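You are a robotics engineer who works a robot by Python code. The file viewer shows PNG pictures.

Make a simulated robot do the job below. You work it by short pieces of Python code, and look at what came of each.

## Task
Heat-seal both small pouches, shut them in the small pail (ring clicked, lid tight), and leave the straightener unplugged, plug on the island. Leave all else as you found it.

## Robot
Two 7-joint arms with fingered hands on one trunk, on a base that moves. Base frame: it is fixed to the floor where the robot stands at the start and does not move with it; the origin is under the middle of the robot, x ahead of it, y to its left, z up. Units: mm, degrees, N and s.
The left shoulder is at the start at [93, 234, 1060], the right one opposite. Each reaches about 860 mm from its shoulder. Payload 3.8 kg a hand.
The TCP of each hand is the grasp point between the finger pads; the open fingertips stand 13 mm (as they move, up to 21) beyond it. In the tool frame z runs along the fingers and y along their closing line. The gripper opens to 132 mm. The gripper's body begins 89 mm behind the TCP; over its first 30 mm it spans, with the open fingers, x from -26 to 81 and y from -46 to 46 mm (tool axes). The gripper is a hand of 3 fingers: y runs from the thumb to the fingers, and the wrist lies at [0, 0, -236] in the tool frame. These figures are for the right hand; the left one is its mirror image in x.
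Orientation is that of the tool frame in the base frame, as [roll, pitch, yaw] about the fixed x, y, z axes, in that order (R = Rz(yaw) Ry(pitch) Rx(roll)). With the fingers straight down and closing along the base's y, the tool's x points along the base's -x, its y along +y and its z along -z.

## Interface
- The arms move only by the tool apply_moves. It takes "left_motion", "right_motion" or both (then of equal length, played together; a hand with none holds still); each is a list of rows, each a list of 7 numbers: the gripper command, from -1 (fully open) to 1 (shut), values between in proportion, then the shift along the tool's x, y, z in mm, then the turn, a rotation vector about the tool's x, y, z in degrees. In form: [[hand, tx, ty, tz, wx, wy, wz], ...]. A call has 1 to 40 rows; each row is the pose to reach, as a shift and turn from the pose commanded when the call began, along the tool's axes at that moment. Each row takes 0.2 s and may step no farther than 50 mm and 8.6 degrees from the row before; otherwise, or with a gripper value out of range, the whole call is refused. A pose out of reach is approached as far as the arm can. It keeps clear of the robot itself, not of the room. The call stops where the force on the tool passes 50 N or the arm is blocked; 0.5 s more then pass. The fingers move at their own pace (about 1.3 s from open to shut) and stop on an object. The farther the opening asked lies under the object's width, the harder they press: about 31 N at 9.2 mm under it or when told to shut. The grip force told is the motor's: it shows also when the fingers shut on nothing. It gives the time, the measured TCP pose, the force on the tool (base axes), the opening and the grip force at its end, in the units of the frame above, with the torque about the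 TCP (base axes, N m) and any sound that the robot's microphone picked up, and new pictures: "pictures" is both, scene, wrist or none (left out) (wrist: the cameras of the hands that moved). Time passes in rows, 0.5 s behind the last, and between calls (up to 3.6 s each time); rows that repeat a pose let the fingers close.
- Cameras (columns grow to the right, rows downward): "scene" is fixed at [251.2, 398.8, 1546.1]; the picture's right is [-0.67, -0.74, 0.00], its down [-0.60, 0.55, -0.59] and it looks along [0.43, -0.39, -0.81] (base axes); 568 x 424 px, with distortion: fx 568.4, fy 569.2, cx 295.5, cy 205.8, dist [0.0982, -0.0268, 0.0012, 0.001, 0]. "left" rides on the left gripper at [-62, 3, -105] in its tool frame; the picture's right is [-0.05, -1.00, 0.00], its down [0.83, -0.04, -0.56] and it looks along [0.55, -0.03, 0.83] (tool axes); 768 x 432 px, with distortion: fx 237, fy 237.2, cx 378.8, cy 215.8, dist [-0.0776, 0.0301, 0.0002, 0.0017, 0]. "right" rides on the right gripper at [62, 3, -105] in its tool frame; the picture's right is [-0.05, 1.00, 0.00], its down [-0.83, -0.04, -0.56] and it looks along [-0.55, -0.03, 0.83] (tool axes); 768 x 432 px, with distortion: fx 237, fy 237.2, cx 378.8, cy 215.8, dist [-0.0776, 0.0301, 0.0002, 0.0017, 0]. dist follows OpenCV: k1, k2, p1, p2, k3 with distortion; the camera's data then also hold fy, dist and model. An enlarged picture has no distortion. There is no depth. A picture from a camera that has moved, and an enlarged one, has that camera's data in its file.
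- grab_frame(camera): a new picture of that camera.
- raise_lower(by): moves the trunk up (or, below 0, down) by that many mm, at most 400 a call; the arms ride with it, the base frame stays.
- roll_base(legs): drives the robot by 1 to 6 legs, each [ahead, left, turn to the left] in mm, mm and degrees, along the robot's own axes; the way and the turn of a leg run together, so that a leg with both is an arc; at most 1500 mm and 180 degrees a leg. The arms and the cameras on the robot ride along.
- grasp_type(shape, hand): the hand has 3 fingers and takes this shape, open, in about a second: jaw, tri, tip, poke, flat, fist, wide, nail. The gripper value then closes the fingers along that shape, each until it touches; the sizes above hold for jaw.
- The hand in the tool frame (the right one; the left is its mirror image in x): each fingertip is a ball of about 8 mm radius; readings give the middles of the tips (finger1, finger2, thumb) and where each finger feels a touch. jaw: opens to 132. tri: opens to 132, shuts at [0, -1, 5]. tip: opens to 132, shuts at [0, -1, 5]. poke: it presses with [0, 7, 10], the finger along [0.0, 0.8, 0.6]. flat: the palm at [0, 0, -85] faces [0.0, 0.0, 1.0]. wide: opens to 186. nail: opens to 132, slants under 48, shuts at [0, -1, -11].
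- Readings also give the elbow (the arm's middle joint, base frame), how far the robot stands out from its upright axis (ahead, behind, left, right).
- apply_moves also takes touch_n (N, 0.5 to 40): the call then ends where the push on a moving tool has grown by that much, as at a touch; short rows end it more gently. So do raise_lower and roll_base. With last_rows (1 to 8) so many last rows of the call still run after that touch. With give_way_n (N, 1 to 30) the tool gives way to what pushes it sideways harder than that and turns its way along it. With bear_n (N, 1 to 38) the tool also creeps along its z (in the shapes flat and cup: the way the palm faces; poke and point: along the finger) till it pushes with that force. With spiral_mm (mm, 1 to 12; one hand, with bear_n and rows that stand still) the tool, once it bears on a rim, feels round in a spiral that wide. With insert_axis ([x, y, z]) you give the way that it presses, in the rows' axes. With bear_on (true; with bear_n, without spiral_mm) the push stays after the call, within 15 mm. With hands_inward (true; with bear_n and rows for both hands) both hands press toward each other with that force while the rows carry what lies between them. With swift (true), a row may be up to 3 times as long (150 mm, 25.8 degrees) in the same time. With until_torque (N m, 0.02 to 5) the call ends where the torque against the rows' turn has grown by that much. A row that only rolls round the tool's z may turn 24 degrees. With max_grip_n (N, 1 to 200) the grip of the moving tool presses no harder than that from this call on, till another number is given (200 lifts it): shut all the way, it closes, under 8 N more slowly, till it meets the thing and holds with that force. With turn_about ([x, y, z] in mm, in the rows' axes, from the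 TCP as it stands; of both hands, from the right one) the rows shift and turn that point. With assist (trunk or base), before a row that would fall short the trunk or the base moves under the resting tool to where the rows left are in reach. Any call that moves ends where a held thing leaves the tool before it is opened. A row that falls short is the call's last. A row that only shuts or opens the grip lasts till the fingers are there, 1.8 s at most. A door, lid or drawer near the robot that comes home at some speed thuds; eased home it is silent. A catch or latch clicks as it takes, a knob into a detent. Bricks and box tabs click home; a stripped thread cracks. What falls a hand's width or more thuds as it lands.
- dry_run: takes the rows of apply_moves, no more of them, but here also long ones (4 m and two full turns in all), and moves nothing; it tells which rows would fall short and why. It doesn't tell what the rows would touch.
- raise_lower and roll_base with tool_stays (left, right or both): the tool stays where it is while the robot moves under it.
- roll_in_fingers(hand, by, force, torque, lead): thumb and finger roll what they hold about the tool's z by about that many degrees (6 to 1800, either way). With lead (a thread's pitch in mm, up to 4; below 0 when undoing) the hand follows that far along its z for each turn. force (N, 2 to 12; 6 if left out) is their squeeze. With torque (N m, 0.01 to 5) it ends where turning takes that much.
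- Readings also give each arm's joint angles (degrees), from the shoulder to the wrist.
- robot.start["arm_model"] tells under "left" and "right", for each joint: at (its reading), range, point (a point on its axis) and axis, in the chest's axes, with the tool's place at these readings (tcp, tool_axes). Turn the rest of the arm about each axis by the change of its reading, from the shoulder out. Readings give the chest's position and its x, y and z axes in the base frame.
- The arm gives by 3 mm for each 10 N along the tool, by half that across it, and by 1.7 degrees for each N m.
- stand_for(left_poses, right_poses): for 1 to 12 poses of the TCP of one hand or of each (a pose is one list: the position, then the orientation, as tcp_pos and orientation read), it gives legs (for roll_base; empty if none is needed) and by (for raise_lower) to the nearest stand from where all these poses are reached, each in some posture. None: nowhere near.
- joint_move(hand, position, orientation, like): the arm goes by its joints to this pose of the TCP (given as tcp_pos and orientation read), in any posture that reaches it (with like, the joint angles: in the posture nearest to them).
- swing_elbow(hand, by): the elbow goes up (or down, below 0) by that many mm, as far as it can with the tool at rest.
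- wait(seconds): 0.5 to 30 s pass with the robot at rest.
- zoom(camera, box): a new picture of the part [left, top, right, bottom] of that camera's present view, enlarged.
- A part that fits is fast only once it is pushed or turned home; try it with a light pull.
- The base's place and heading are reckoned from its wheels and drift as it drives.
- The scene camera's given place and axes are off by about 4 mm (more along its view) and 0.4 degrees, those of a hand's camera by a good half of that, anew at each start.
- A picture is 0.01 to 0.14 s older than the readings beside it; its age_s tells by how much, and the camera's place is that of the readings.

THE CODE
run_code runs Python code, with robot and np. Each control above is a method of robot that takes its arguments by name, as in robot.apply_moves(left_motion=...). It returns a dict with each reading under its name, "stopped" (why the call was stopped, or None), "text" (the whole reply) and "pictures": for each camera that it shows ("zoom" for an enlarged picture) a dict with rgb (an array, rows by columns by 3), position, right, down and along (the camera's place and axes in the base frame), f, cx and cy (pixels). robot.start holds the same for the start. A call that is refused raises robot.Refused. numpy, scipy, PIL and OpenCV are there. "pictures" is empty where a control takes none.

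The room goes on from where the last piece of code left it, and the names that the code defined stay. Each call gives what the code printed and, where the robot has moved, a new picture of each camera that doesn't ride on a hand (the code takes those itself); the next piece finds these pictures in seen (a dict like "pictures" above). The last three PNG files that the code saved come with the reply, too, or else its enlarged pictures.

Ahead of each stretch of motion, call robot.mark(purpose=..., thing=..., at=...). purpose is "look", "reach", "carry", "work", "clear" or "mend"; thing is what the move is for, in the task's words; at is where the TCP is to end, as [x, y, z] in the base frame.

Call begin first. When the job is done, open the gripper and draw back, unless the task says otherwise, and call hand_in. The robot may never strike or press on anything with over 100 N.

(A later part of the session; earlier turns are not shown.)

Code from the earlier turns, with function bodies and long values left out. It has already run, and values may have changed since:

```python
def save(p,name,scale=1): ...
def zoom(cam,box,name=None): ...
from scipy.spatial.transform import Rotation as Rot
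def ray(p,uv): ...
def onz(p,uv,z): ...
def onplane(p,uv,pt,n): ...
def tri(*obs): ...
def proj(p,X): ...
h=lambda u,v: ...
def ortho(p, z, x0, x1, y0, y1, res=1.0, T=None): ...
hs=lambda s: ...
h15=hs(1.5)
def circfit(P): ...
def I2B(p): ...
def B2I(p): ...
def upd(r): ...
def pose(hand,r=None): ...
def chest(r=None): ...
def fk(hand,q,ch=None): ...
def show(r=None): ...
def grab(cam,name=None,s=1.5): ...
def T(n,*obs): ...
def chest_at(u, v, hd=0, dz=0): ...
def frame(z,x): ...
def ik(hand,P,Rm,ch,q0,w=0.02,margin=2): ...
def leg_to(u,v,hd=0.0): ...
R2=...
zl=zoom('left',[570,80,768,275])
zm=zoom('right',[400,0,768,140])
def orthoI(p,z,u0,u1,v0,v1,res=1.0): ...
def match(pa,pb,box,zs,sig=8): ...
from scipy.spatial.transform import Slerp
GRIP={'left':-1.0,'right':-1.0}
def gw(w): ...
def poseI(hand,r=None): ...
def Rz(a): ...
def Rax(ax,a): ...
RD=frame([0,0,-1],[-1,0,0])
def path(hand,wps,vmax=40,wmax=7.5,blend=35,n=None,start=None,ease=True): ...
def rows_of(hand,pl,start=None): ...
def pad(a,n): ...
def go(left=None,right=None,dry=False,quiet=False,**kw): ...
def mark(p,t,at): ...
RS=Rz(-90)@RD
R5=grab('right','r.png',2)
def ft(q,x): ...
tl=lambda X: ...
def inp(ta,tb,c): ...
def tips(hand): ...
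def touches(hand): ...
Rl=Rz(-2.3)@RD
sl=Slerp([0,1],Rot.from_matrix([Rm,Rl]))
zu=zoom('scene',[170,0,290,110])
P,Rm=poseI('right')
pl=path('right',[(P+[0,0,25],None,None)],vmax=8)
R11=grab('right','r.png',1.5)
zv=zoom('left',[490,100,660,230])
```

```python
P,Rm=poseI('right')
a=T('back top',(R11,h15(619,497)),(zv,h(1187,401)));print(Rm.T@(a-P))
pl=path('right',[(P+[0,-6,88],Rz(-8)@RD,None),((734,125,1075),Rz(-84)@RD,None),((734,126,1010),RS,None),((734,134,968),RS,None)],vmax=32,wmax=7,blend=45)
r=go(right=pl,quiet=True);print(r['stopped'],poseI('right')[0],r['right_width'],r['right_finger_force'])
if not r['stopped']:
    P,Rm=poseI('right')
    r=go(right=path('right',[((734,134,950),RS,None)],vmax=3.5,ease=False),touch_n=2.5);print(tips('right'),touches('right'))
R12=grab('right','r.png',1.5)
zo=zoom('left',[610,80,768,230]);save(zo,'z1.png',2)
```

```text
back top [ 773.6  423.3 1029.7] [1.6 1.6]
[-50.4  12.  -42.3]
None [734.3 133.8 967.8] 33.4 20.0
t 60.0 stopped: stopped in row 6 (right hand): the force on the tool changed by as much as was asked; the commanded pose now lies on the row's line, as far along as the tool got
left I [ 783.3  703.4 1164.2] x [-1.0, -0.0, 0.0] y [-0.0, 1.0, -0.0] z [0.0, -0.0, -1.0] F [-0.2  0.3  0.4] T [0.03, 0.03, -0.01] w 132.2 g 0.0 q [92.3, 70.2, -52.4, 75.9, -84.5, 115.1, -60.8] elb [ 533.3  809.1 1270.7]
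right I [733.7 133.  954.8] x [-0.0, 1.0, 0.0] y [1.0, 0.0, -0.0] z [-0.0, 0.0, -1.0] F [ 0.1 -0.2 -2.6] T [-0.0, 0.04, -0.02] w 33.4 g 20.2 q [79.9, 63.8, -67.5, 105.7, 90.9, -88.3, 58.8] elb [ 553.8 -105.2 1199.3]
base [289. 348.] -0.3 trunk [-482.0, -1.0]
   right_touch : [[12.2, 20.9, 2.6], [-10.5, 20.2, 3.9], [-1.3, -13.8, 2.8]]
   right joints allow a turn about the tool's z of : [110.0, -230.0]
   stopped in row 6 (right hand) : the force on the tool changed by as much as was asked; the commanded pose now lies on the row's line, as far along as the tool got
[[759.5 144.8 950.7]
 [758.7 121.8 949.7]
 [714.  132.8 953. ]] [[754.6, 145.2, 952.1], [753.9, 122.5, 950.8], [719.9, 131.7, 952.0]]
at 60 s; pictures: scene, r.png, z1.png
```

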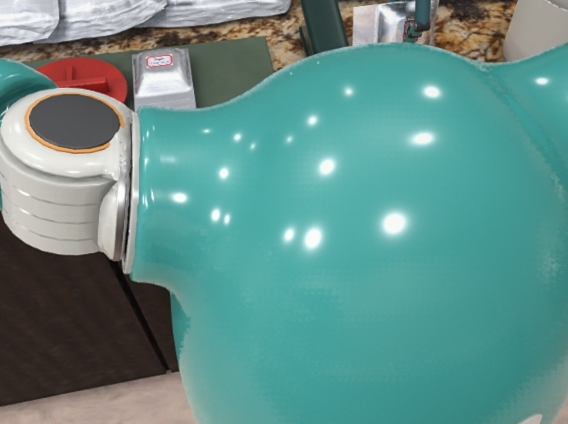

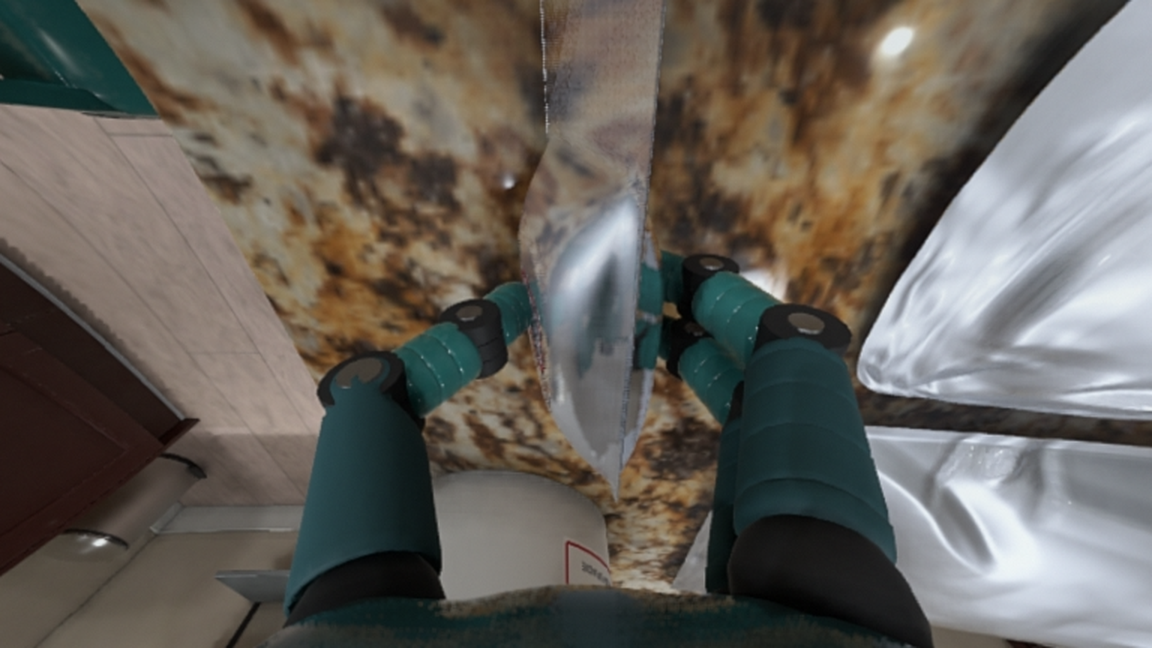

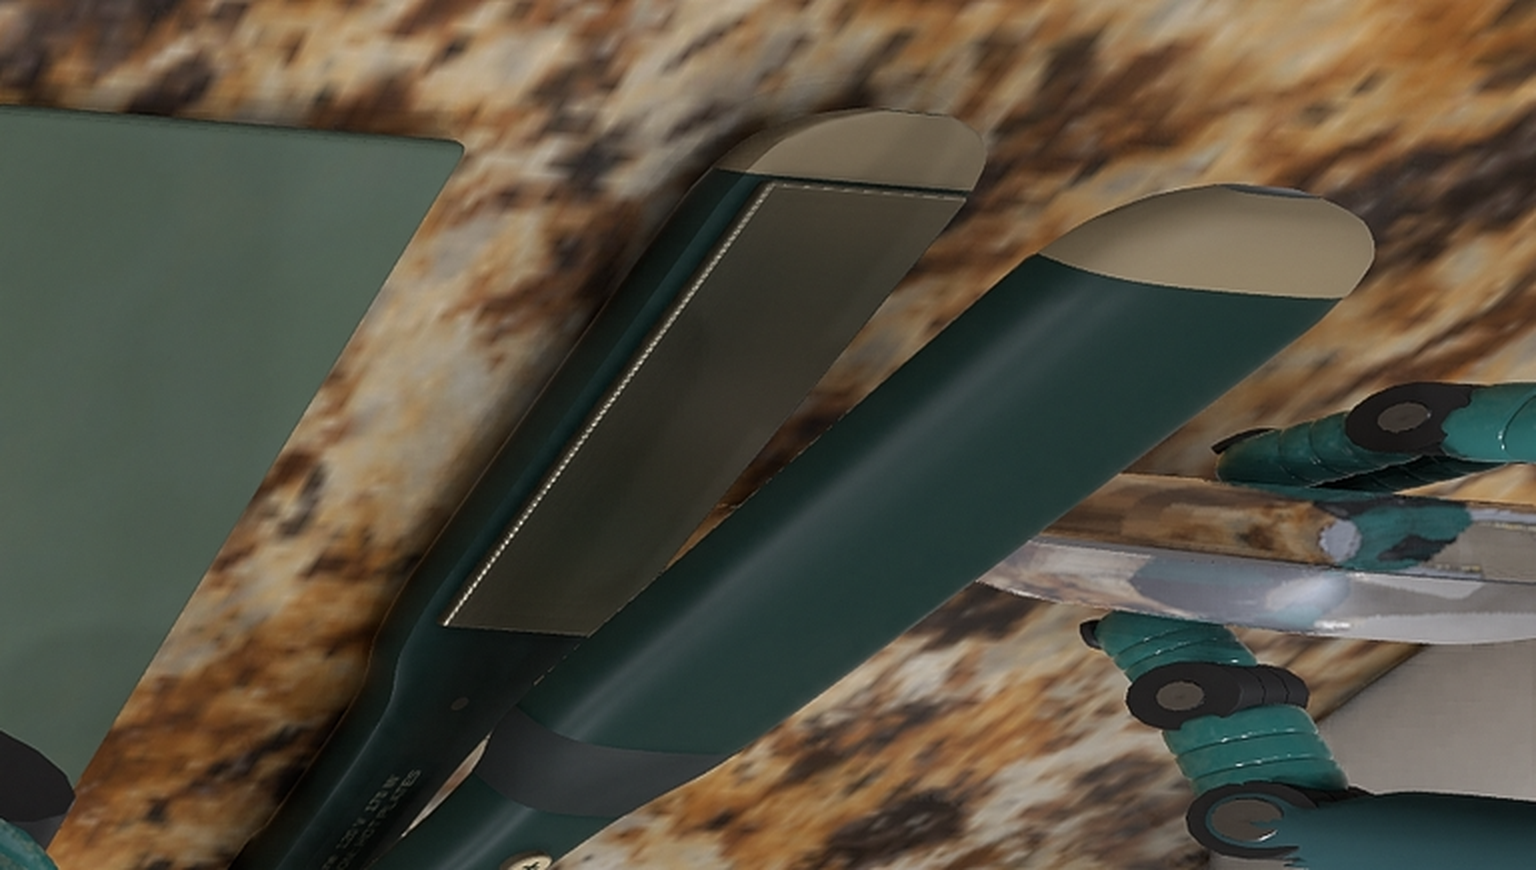

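```python
mark('carry','small pouch no. 7',(755.5,134,943.5))
def laydown(u0,v,z0=954.5):
    seq=[(2,0,44),(6,-1.5,54),(11,-4.5,63),(17,-7,70),(24,-9,77),(31,-10,84),(38,-10.5,90),(44,-11,95),(48.5,-11,98),(48.5,-11,98)]
    return [(np.array([u0+a,v,z0+b]),RS,gw(w)) for a,b,w in seq]
g0=GRIP['right']
pl=[(np.array([u,134,z]),RS,g0) for u,z in [(728,956),(718,956),(710,955.5),(707,954.5),(707,954.5)]]+laydown(707,134)
r=go(right=pl);print(tips('right'),touches('right'))
R12=grab('right','r.png',2)
zo=zoom('left',[610,80,768,230]);save(zo,'z1.png',2)
zu=zoom('scene',[330,0,470,80]);save(zu,'z2.png',2)
```

```text
t 63.8 stopped: None
left I [ 783.1  703.5 1164.3] x [-1.0, -0.0, 0.0] y [-0.0, 1.0, -0.0] z [0.0, -0.0, -1.0] F [ 0.6  0.4 -0.3] T [0.05, 0.04, 0.0] w 132.2 g 0.0 q [92.3, 70.2, -52.4, 75.9, -84.5, 115.1, -60.8] elb [ 533.3  809.1 1270.7]
right I [754.5 135.4 943.7] x [-0.0, 1.0, -0.0] y [1.0, 0.0, 0.01] z [0.01, 0.0, -1.0] F [-0.3  0.7 -0.4] T [0.01, 0.02, 0.0] w 98.1 g 0.0 q [79.3, 61.0, -67.8, 100.5, 88.9, -87.7, 56.1] elb [ 560.   -98.1 1190. ]
base [289. 348.] -0.3 trunk [-482.0, -1.0]
   right joints allow a turn about the tool's z of : [110.0, -220.0]
[[811.8 147.4 939.3]
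 [811.9 124.  938.5]
 [696.5 135.4 939.4]] []
at 64 s; pictures: scene, r.png, z1.png, z2.png
```

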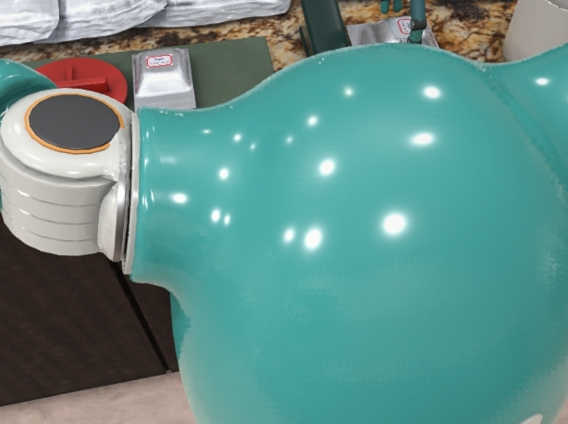

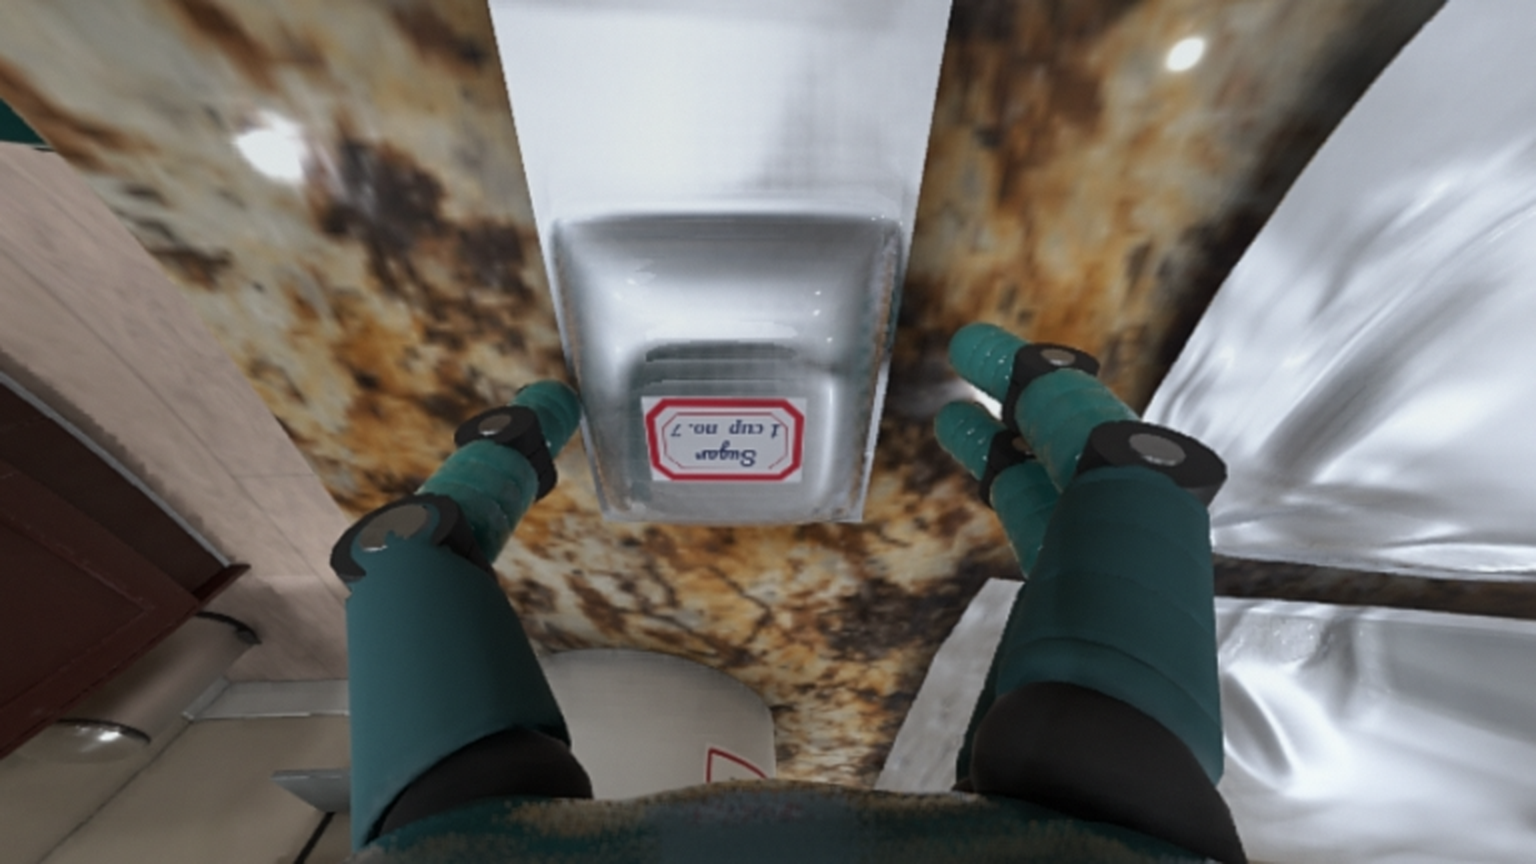

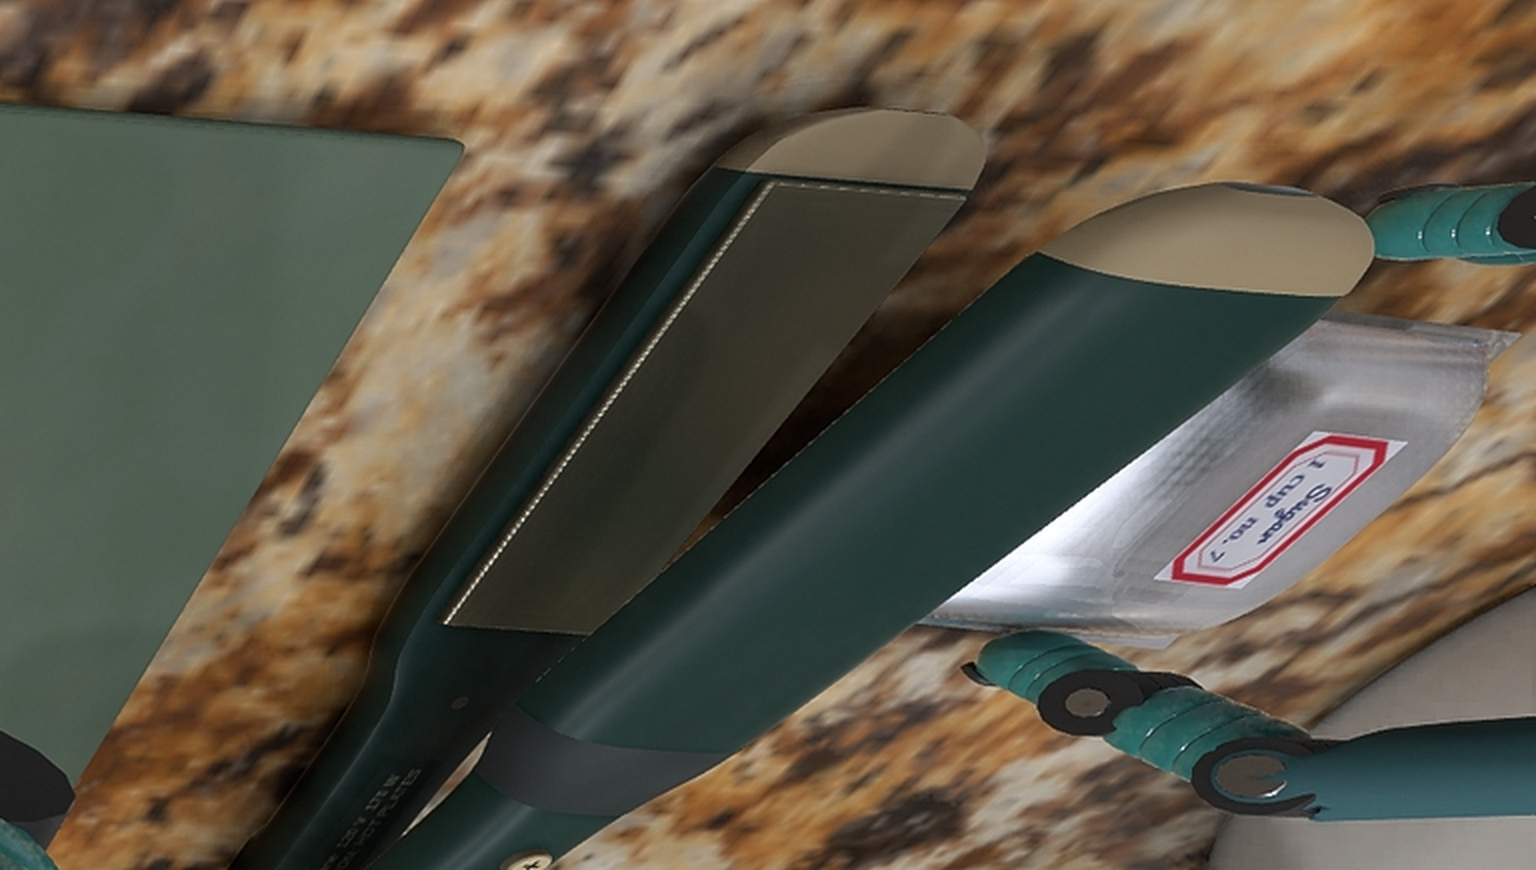

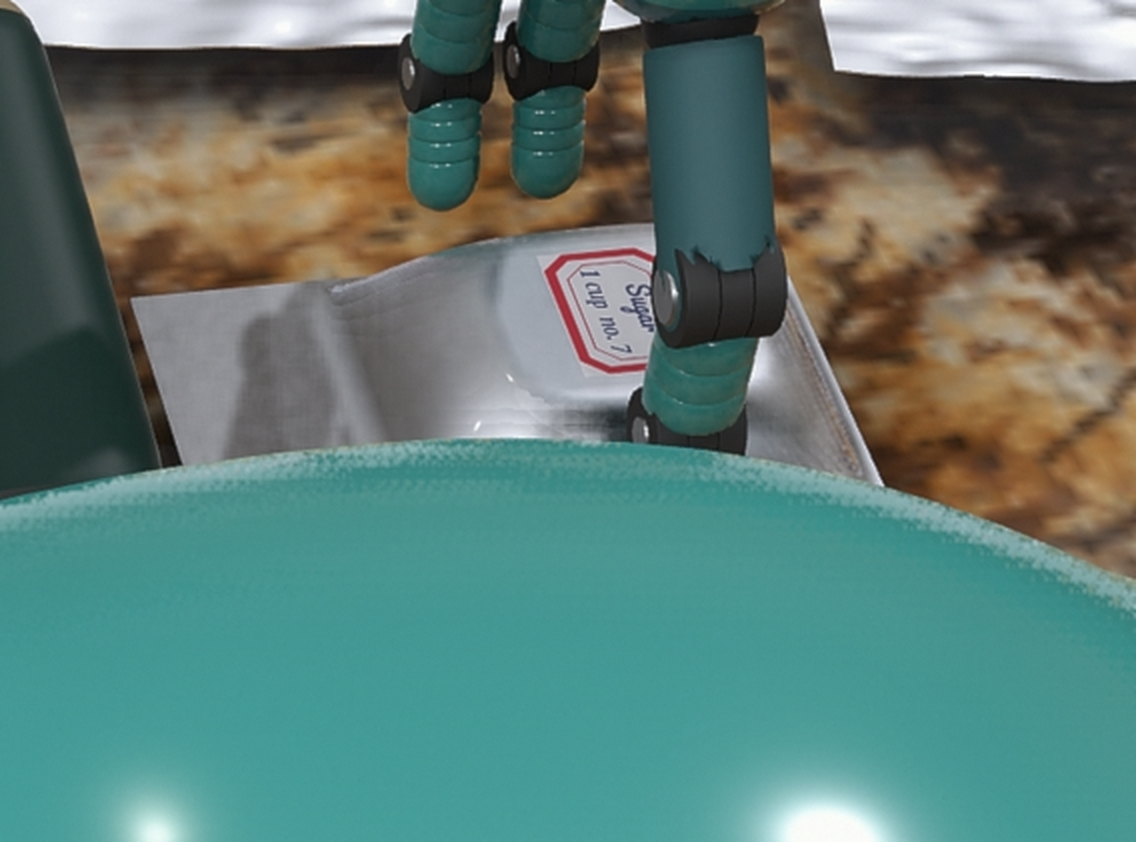

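```python
T('back far',(R12,h(862,521)),(zo,h(1524,333)));T('back near',(R12,h(605,521)),(zo,h(1166,648)))
for z in (928,930):
    print(z,[B2I(onz(R12,h(*q),z)) for q in [(862,521),(605,521),(952,0),(488,0)]])
    print('  plate',[B2I(onz(zo,h(*q),z)) for q in [(769,182),(966,198),(444,623),(587,632)]])
# upper arm: top of it
T('cap line left',(zo,h(1036,254)),(zm,h(468,606)));T('cap line right',(zo,h(1341,296)),(zm,h(133,616)))
T('plus',(zl,h(677,667)),(R5,h(216,111)))
```

```text
back far [789.4  79.3 932.1] [2.3 2.3]
back near [703.8  92.9 938.8] [0.6 0.6]
928 [array([788.3,  77.3, 928. ]), array([697.7,  82.2, 928. ]), array([796.7, 216.7, 928. ]), array([705.8, 221.5, 928. ])]
  plate [array([813.8, 288.5, 928. ]), array([813. , 238.2, 928. ]), array([696.5, 290.1, 928. ]), array([695.9, 246.7, 928. ])]
930 [array([787.8,  79.3, 930. ]), array([698.7,  84.1, 930. ]), array([796. , 216.4, 930. ]), array([706.7, 221.1, 930. ])]
  plate [array([814. , 290.9, 930. ]), array([813.2, 240.9, 930. ]), array([697.4, 292.6, 930. ]), array([696.8, 249.4, 930. ])]
cap line left [809.1 299.2 989.3] [0.4 0.4]
cap line right [806.1 239.7 995.6] [0.1 0.1]
plus [641.6 268.9 969.1] [1.3 1.3]
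at 64 s; pictures: none, as the robot has not moved
```

```python
mark('carry','small pouch no. 7',(755.5,187,943))
Rp=Rz(-2)@RS
P,Rm=poseI('right')
pl=[(np.array([750,134,943.2]),Rz(-1)@RS,gw(90)),(np.array([747,133,943.]),Rp,gw(66)),(np.array([747,133,943.]),Rp,gw(66))]
r=go(right=pl,max_grip_n=5);print(tips('right'),touches('right'))
P,Rm=poseI('right')
pl=path('right',[((755.5,150,P[2]),RS,None),((755.5,187,P[2]),RS,None)],vmax=5,blend=8)
r=go(right=pl,touch_n=5);print(tips('right'),touches('right'))
R13=grab('right','r.png',2)
zo=zoom('left',[610,80,768,230]);save(zo,'z1.png',2)
```

```text
t 64.9 stopped: None
left I [ 783.2  703.6 1164.2] x [-1.0, -0.0, 0.0] y [-0.0, 1.0, -0.0] z [0.0, -0.0, -1.0] F [-0.5 -0.9 -0.1] T [-0.02, 0.03, -0.01] w 132.2 g 0.1 q [92.3, 70.2, -52.4, 75.9, -84.5, 115.1, -60.8] elb [ 533.3  809.1 1270.7]
right I [749.2 131.6 943.5] x [0.03, 1.0, 0.0] y [1.0, -0.03, 0.01] z [0.01, 0.0, -1.0] F [ 1.2  0.  -0.1] T [-0.01, -0.02, 0.0] w 76.7 g 5.1 q [78.8, 62.0, -67.5, 102.3, 88.9, -87.6, 58.9] elb [ 560.5 -100.8 1192.6]
base [289. 348.] -0.3 trunk [-482.0, -1.0]
   right_touch : [[12.1, 37.8, 8.7], None, None]
   right joints allow a turn about the tool's z of : [110.0, -230.0]
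[[793.5 142.2 938.9]
 [792.6 118.2 939.4]
 [697.3 133.3 938.6]] [[787.4, 142.4, 935.2], None, None]
t 67.4 stopped: stopped in row 10 (right hand): the force on the tool changed by as much as was asked; the commanded pose now lies on the row's line, as far along as the tool got
left I [ 782.9  703.7 1164.4] x [-1.0, -0.0, 0.0] y [-0.0, 1.0, -0.0] z [0.0, -0.0, -1.0] F [-0.3  0.4  0.3] T [-0.03, -0.01, 0.0] w 132.2 g 0.1 q [92.3, 70.2, -52.4, 75.9, -84.5, 115.1, -60.8] elb [ 535.4  808.  1267.9]
right I [753.3 166.5 945.5] x [0.0, 1.0, 0.0] y [1.0, -0.0, -0.01] z [-0.01, 0.0, -1.0] F [0.5 0.5 2.6] T [-0.0, -0.04, 0.05] w 66.2 g 5.0 q [80.7, 56.4, -67.7, 99.5, 88.8, -89.1, 59.9] elb [ 578.5  -72.  1188.6]
base [288.9 348.1] -0.3 trunk [-482.0, -1.0]
   right_touch : [[11.3, 33.2, 9.2], [-11.7, 32.0, 8.7], [-0.3, -40.4, 8.2]]
   right joints allow a turn about the tool's z of : [110.0, -230.0]
   stopped in row 10 (right hand) : the force on the tool changed by as much as was asked; the commanded pose now lies on the row's line, as far along as the tool got
[[790.2 178.  940.4]
 [790.5 154.  941. ]
 [707.4 166.9 941.5]] [[786.5, 177.7, 936.1], [785.3, 154.7, 936.6], [712.9, 166.4, 937.5]]
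at 67 s; pictures: scene, r.png, z1.png
```

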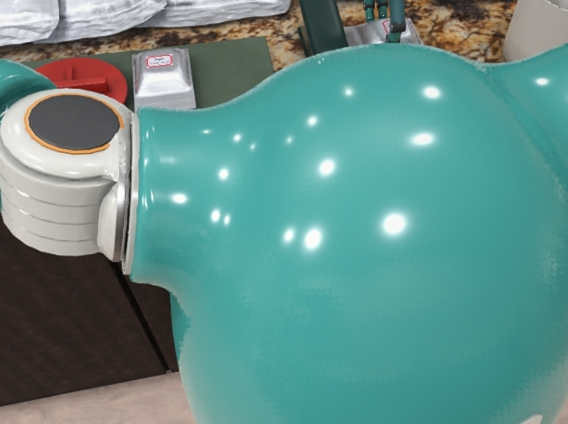

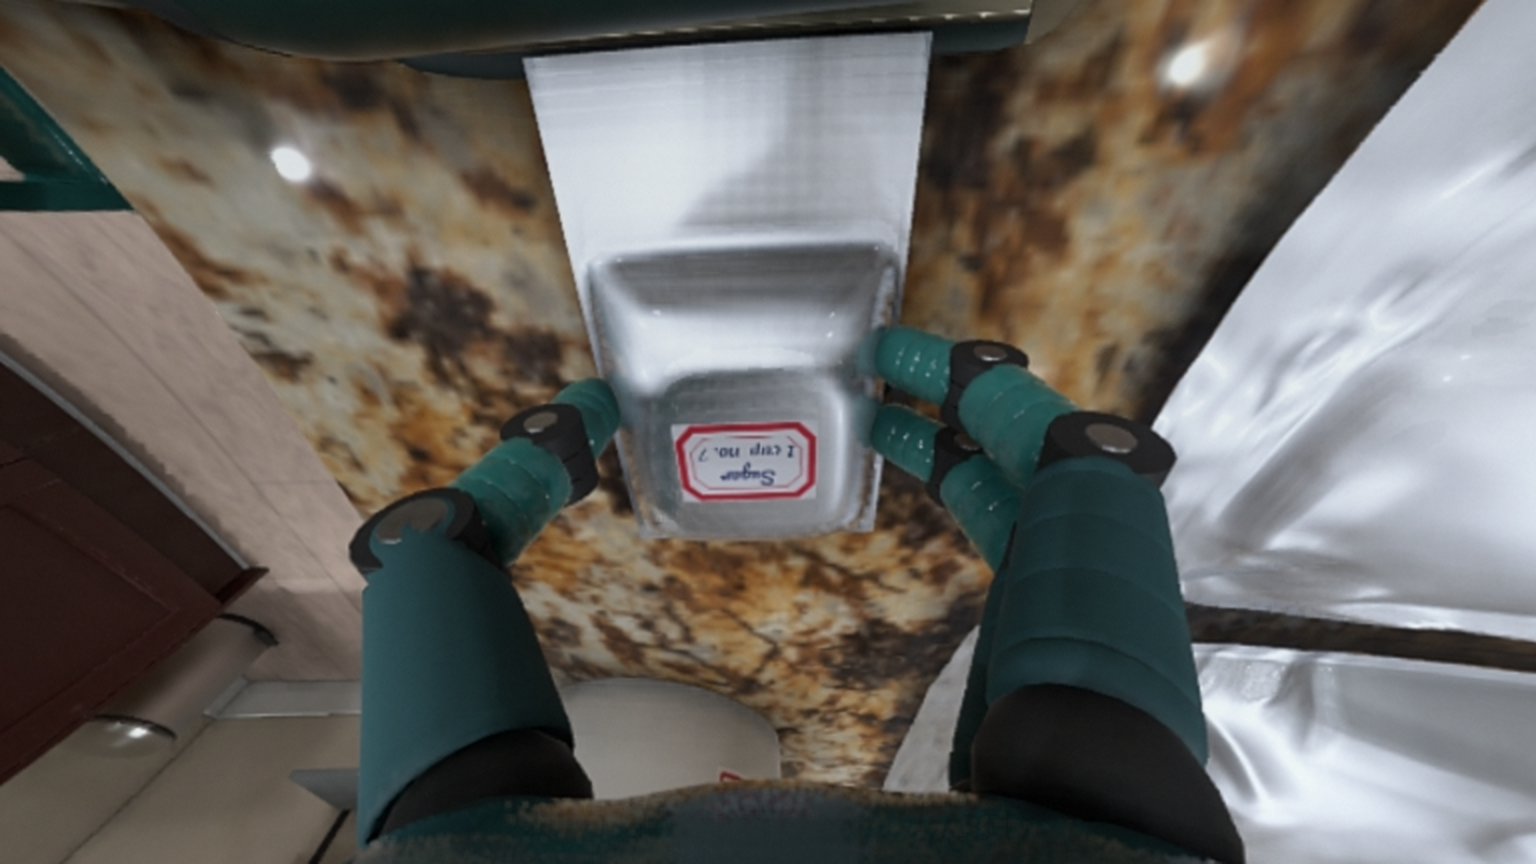

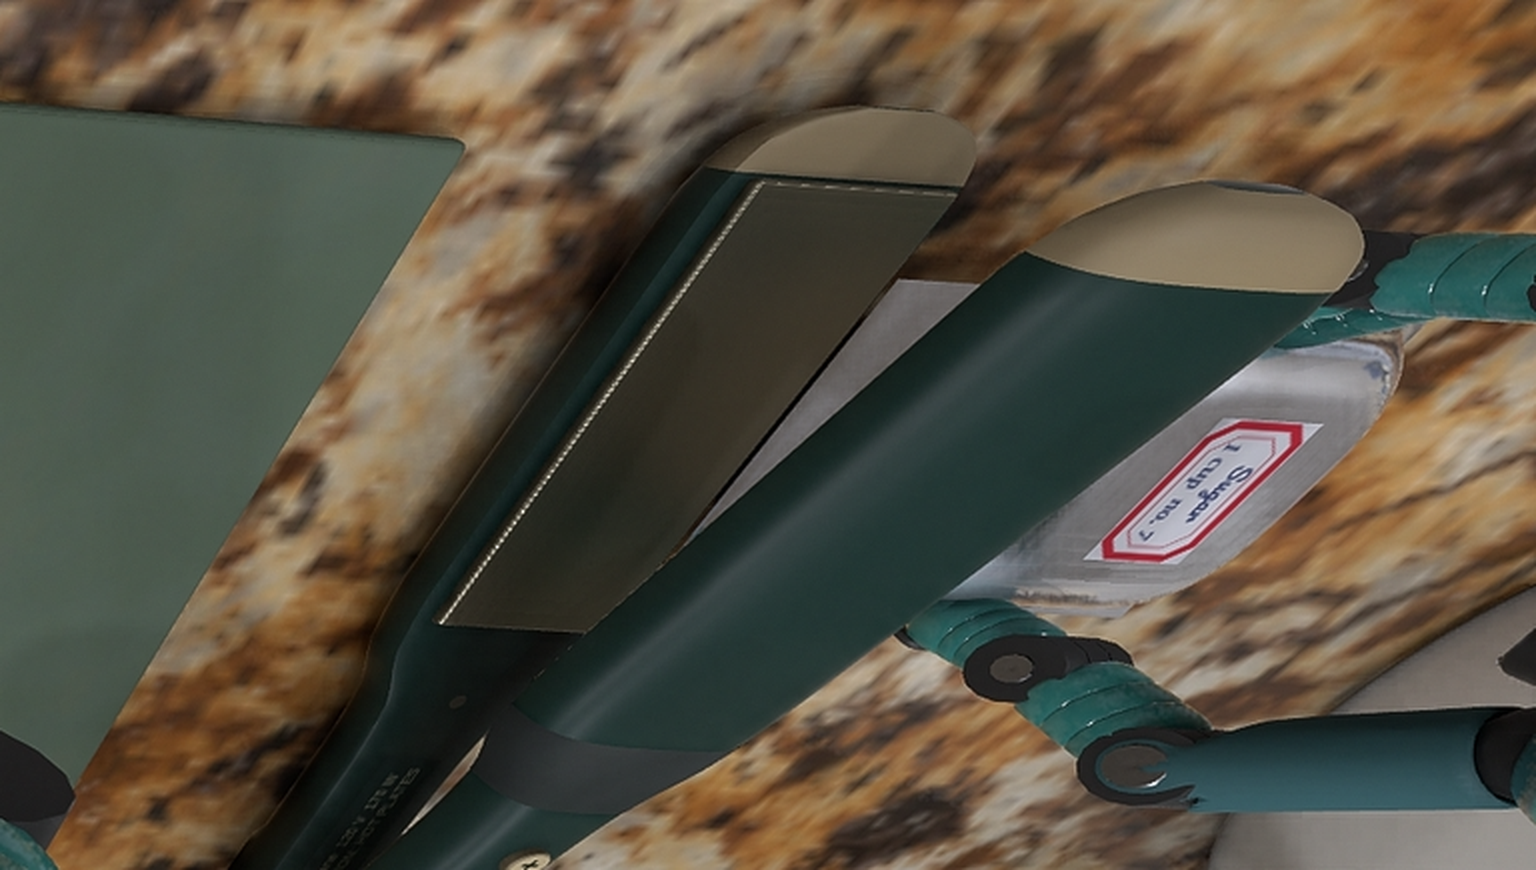

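```python
zx=zoom('right',[420,0,540,60]);save(zx,'z1.png',2)
zy=zoom('left',[675,88,735,140]);save(zy,'z2.png',2)
zx2=zoom('right',[190,0,330,70]);save(zx2,'z3.png',2)
```

```text
at 67 s; pictures: z1.png, z2.png, z3.png
```

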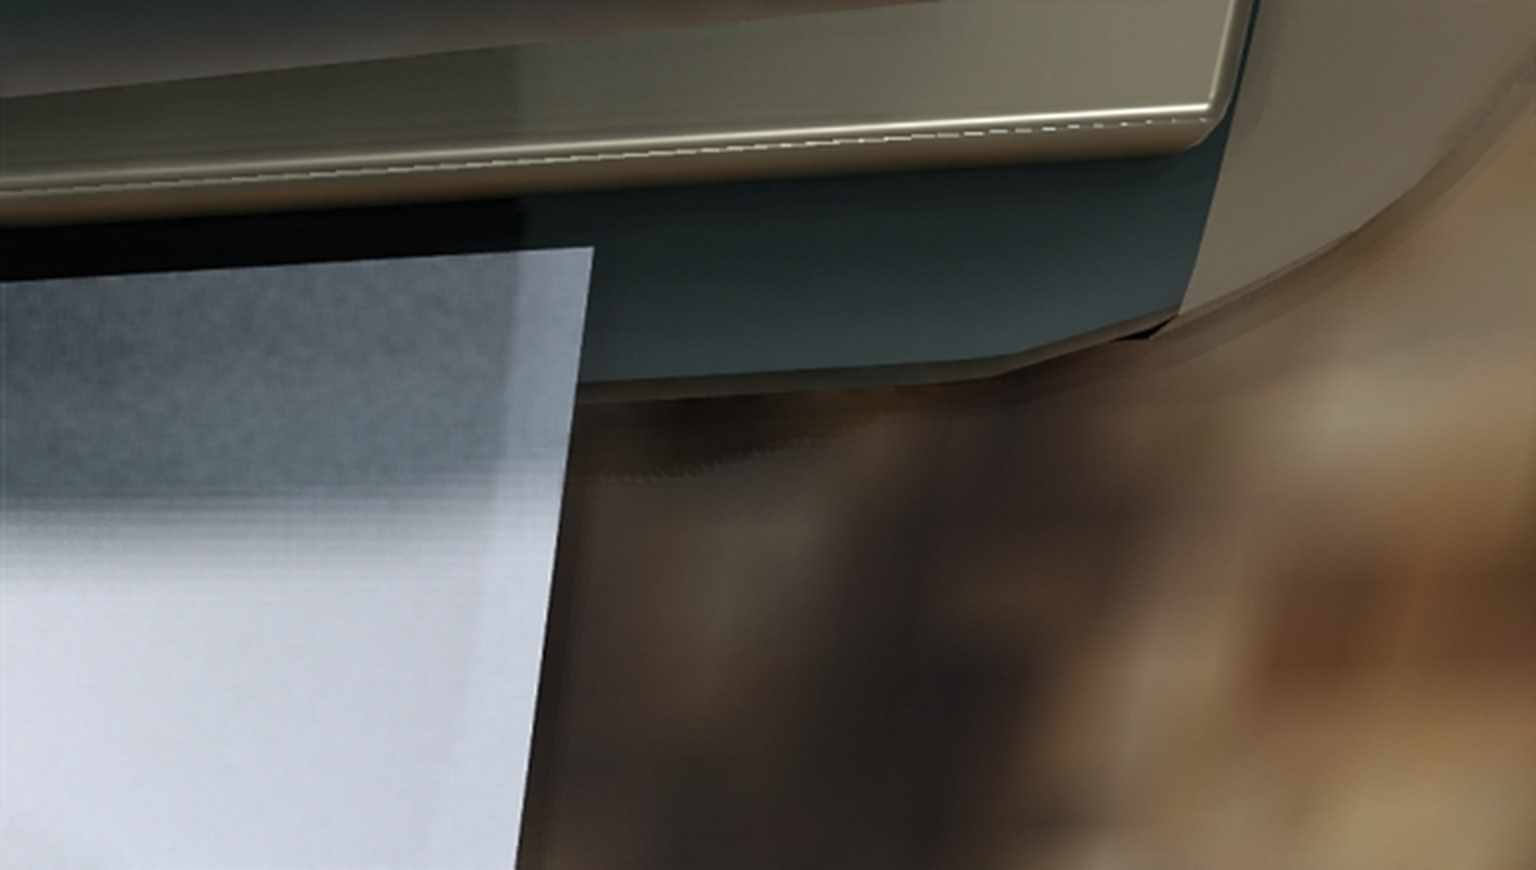

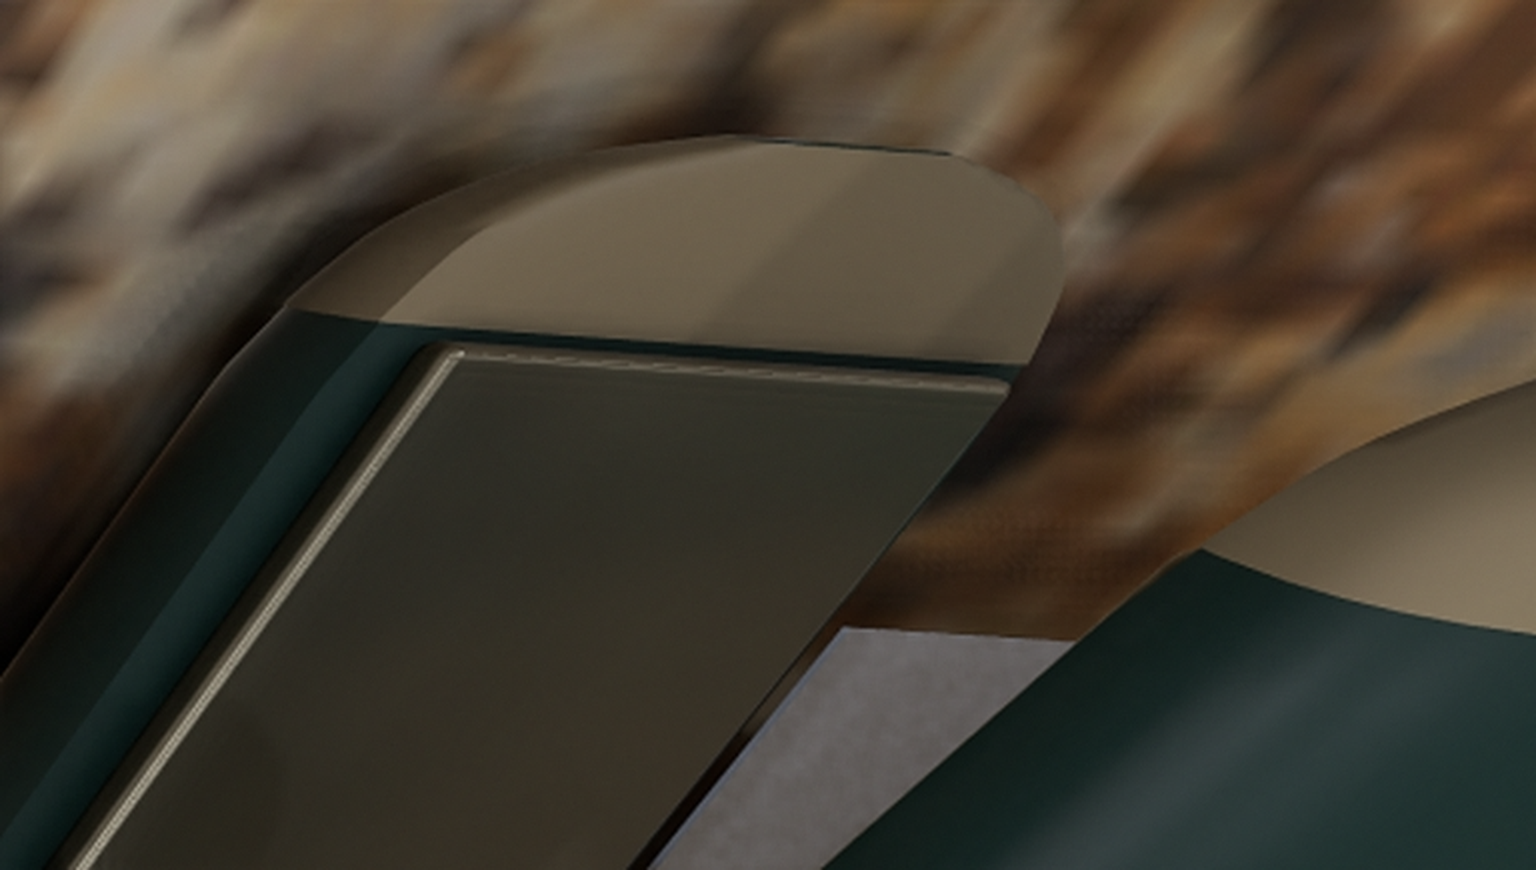

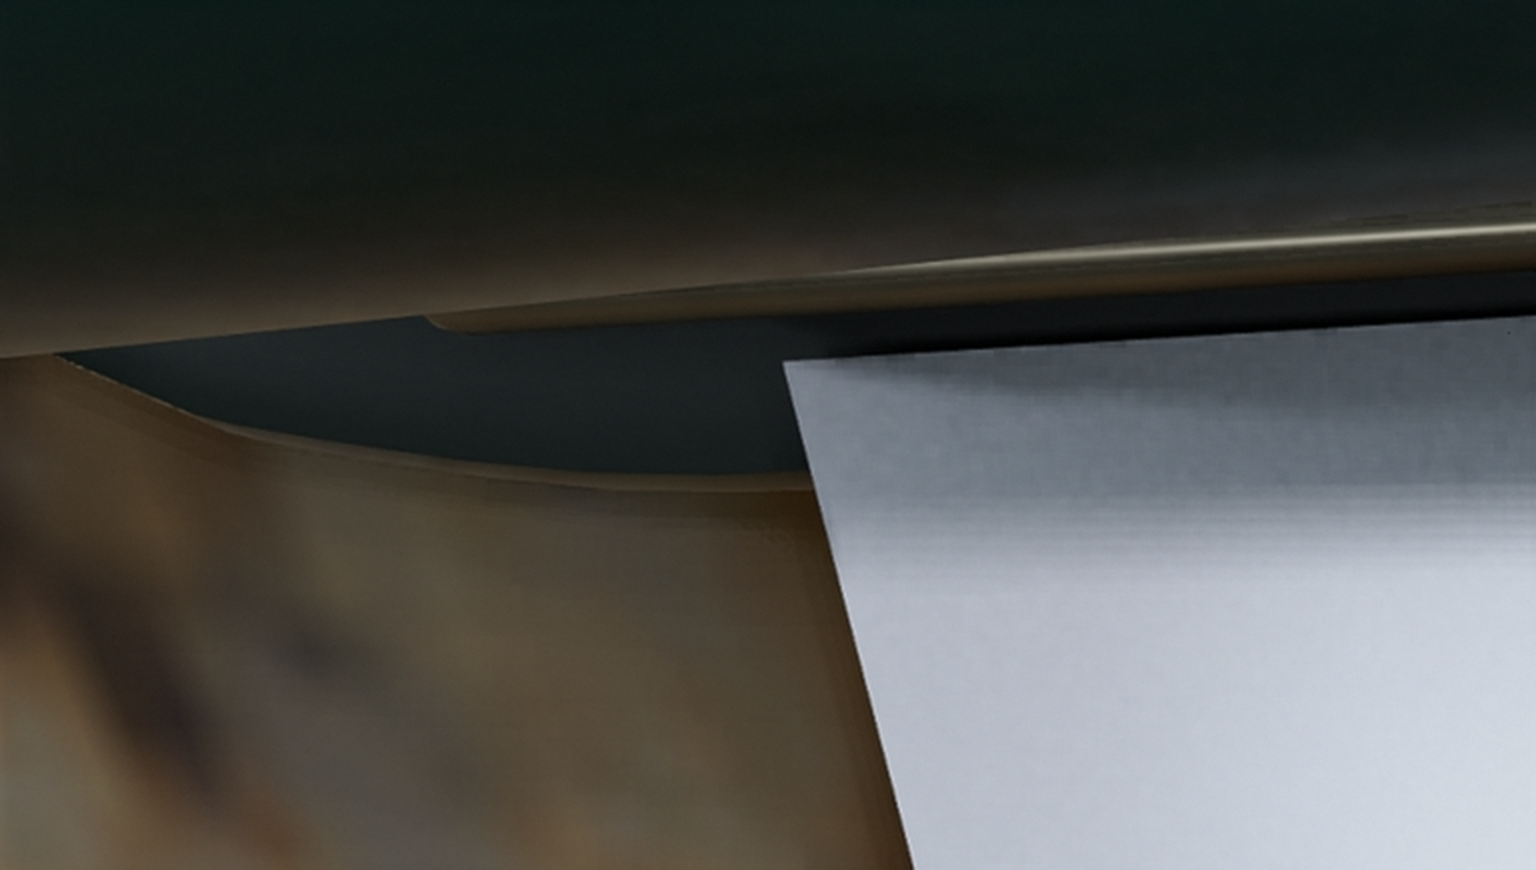

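```python
T('flap far corner',(zx,h(594,246)),(zy,h(842,627)))
T('plate far corner top',(zx,h(1208,110)),(zy,h(1008,390)))
T('housing/cap line',(zx,h(1180,308)),(zy,h(1029,364)))
T('label a',(R13,h(672,424)),(zo,h(1085,560)));T('label c',(R13,h(815,499)),(zo,h(1324,425)))
for z in (926,927,928,929,930): print(z,B2I(onz(zx,h(594,246),z)),B2I(onz(zx2,h(783,362),z)),B2I(onz(R13,h(875,531),z)),B2I(onz(R13,h(642,536),z)),B2I(onz(zx2,h(440,328),z)),B2I(onz(zx,h(1208,110),z)))
print(match(zo,R13,(790,840,100,230),[906,908,910,912,914],sig=6)); print(match(zy,zx,(812,826,232,240),[906,908,910,912,914],sig=4))
```

```text
flap far corner [794.4 243.2 929.2] [0.5 0.5]
plate far corner top [813.3 245.3 929.1] [0.7 0.7]
housing/cap line [815.1 240.9 925.9] [0.6 0.6]
label a [733.6 166.8 952. ] [0.6 0.6]
label c [769.8 137.1 949.1] [1. 1.]
926 [794.9 243.7 926. ] [708.  244.6 926. ] [793.7  99.9 926. ] [707.  101.7 926. ] [694.8 246.4 926. ] [813.9 245.9 926. ]
927 [794.6 243.6 927. ] [708.4 244.5 927. ] [793.4 101.  927. ] [707.4 102.7 927. ] [695.3 246.3 927. ] [813.5 245.8 927. ]
928 [794.3 243.5 928. ] [708.8 244.4 928. ] [793.1 102.  928. ] [707.8 103.7 928. ] [695.8 246.1 928. ] [813.1 245.7 928. ]
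929 [794.  243.4 929. ] [709.2 244.2 929. ] [792.8 103.  929. ] [708.2 104.7 929. ] [696.4 246.  929. ] [812.6 245.5 929. ]
930 [793.7 243.2 930. ] [709.6 244.1 930. ] [792.5 104.1 930. ] [708.7 105.7 930. ] [696.9 245.8 930. ] [812.2 245.4 930. ]
[(906, 0.12, np.float64(-1.5), np.float64(5.0)), (908, 0.14, np.float64(-2.5), np.float64(3.0)), (910, 0.15, np.float64(-3.5), np.float64(0.5)), (912, 0.17, np.float64(-4.0), np.float64(-2.0)), (914, 0.19, np.float64(5.0), np.float64(5.0))]
Traceback (most recent call last):
  File "code56", line 7, in <module>
    print(match(zo,R13,(790,840,100,230),[906,908,910,912,914],sig=6)); print(match(zy,zx,(812,826,232,240),[906,908,910,912,914],sig=4))
                                                                              ~~~~~^^^^^^^^^^^^^^^^^^^^^^^^^^^^^^^^^^^^^^^^^^^^^^^^^^^^^
  File "code16", line 15, in match
    m=cv2.matchTemplate(a,b[10:-10,10:-10],cv2.TM_CCOEFF_NORMED);i=np.unravel_index(m.argmax(),m.shape)
cv2.error: OpenCV(4.12.0) /io/opencv/modules/imgproc/src/templmatch.cpp:587: error: (-215:Assertion failed) corr.rows <= img.rows + templ.rows - 1 && corr.cols <= img.cols + templ.cols - 1 in function 'crossCorr'
at 67 s; pictures: none, as the robot has not moved
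```

```python
mark('mend','small pouch no. 7',(753,163,925))
P,Rm=poseI('right')
pl=[(P+[-0.5,-1,0],Rm,gw(86)),(P+[-1.5,-4,-2],RS,gw(100)),(np.array([751.3,158,936.]),RS,gw(100)),(np.array([751,156,929.]),RS,gw(100)),(np.array([751,156,925.5]),RS,gw(100)),(np.array([751,156,925.]),RS,gw(100))]
r=go(right=pl,max_grip_n=8,quiet=True);print(r['stopped'],poseI('right')[0],tips('right'),touches('right'))
P,Rm=poseI('right')
r=go(right=[(P,Rm,gw(90)),(P,Rm,gw(78)),(P,Rm,gw(78))]);print(tips('right'),touches('right'))
R14=grab('right','r.png',1.5)
zo=zoom('left',[610,80,768,230]);save(zo,'z1.png',1.5)
```

```text
None [753.  156.1 926.4] [[811.5 167.5 921.4]
 [811.1 144.3 921.5]
 [694.4 156.6 922.2]] []
t 71.0 stopped: None
left I [ 783.1  703.5 1164.6] x [-1.0, -0.0, -0.0] y [-0.0, 1.0, -0.0] z [0.0, -0.0, -1.0] F [0.  0.  0.7] T [-0.01, 0.02, -0.02] w 132.2 g 0.1 q [92.4, 70.2, -52.4, 75.9, -84.5, 115.1, -60.8] elb [ 535.9  806.9 1269.4]
right I [753.1 156.1 926.1] x [0.01, 1.0, 0.0] y [1.0, -0.01, 0.0] z [0.0, -0.0, -1.0] F [-1.1 -0.5 -0.2] T [-0.04, 0.05, 0.01] w 72.7 g 1.8 q [78.3, 57.5, -68.3, 100.4, 86.7, -87.2, 59.3] elb [ 574.7  -83.7 1177.7]
base [289. 348.] -0.3 trunk [-482.0, -1.0]
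   left_mean force : [-0.1, -0.05, 0.2]
   right_mean force : [0.06, 0.31, 0.08]
   right_touch : [[11.0, 42.6, -9.2], [-11.6, 40.2, -2.7], [0.2, -40.8, 0.1]]
   right joints allow a turn about the tool's z of : [110.0, -230.0]
[[794.5 167.6 920.9]
 [796.3 143.3 921.1]
 [705.9 156.9 921.9]] [[795.7, 166.8, 935.4], [793.2, 144.3, 928.9], [712.3, 156.5, 925.9]]
at 71 s; pictures: scene, r.png, z1.png
```

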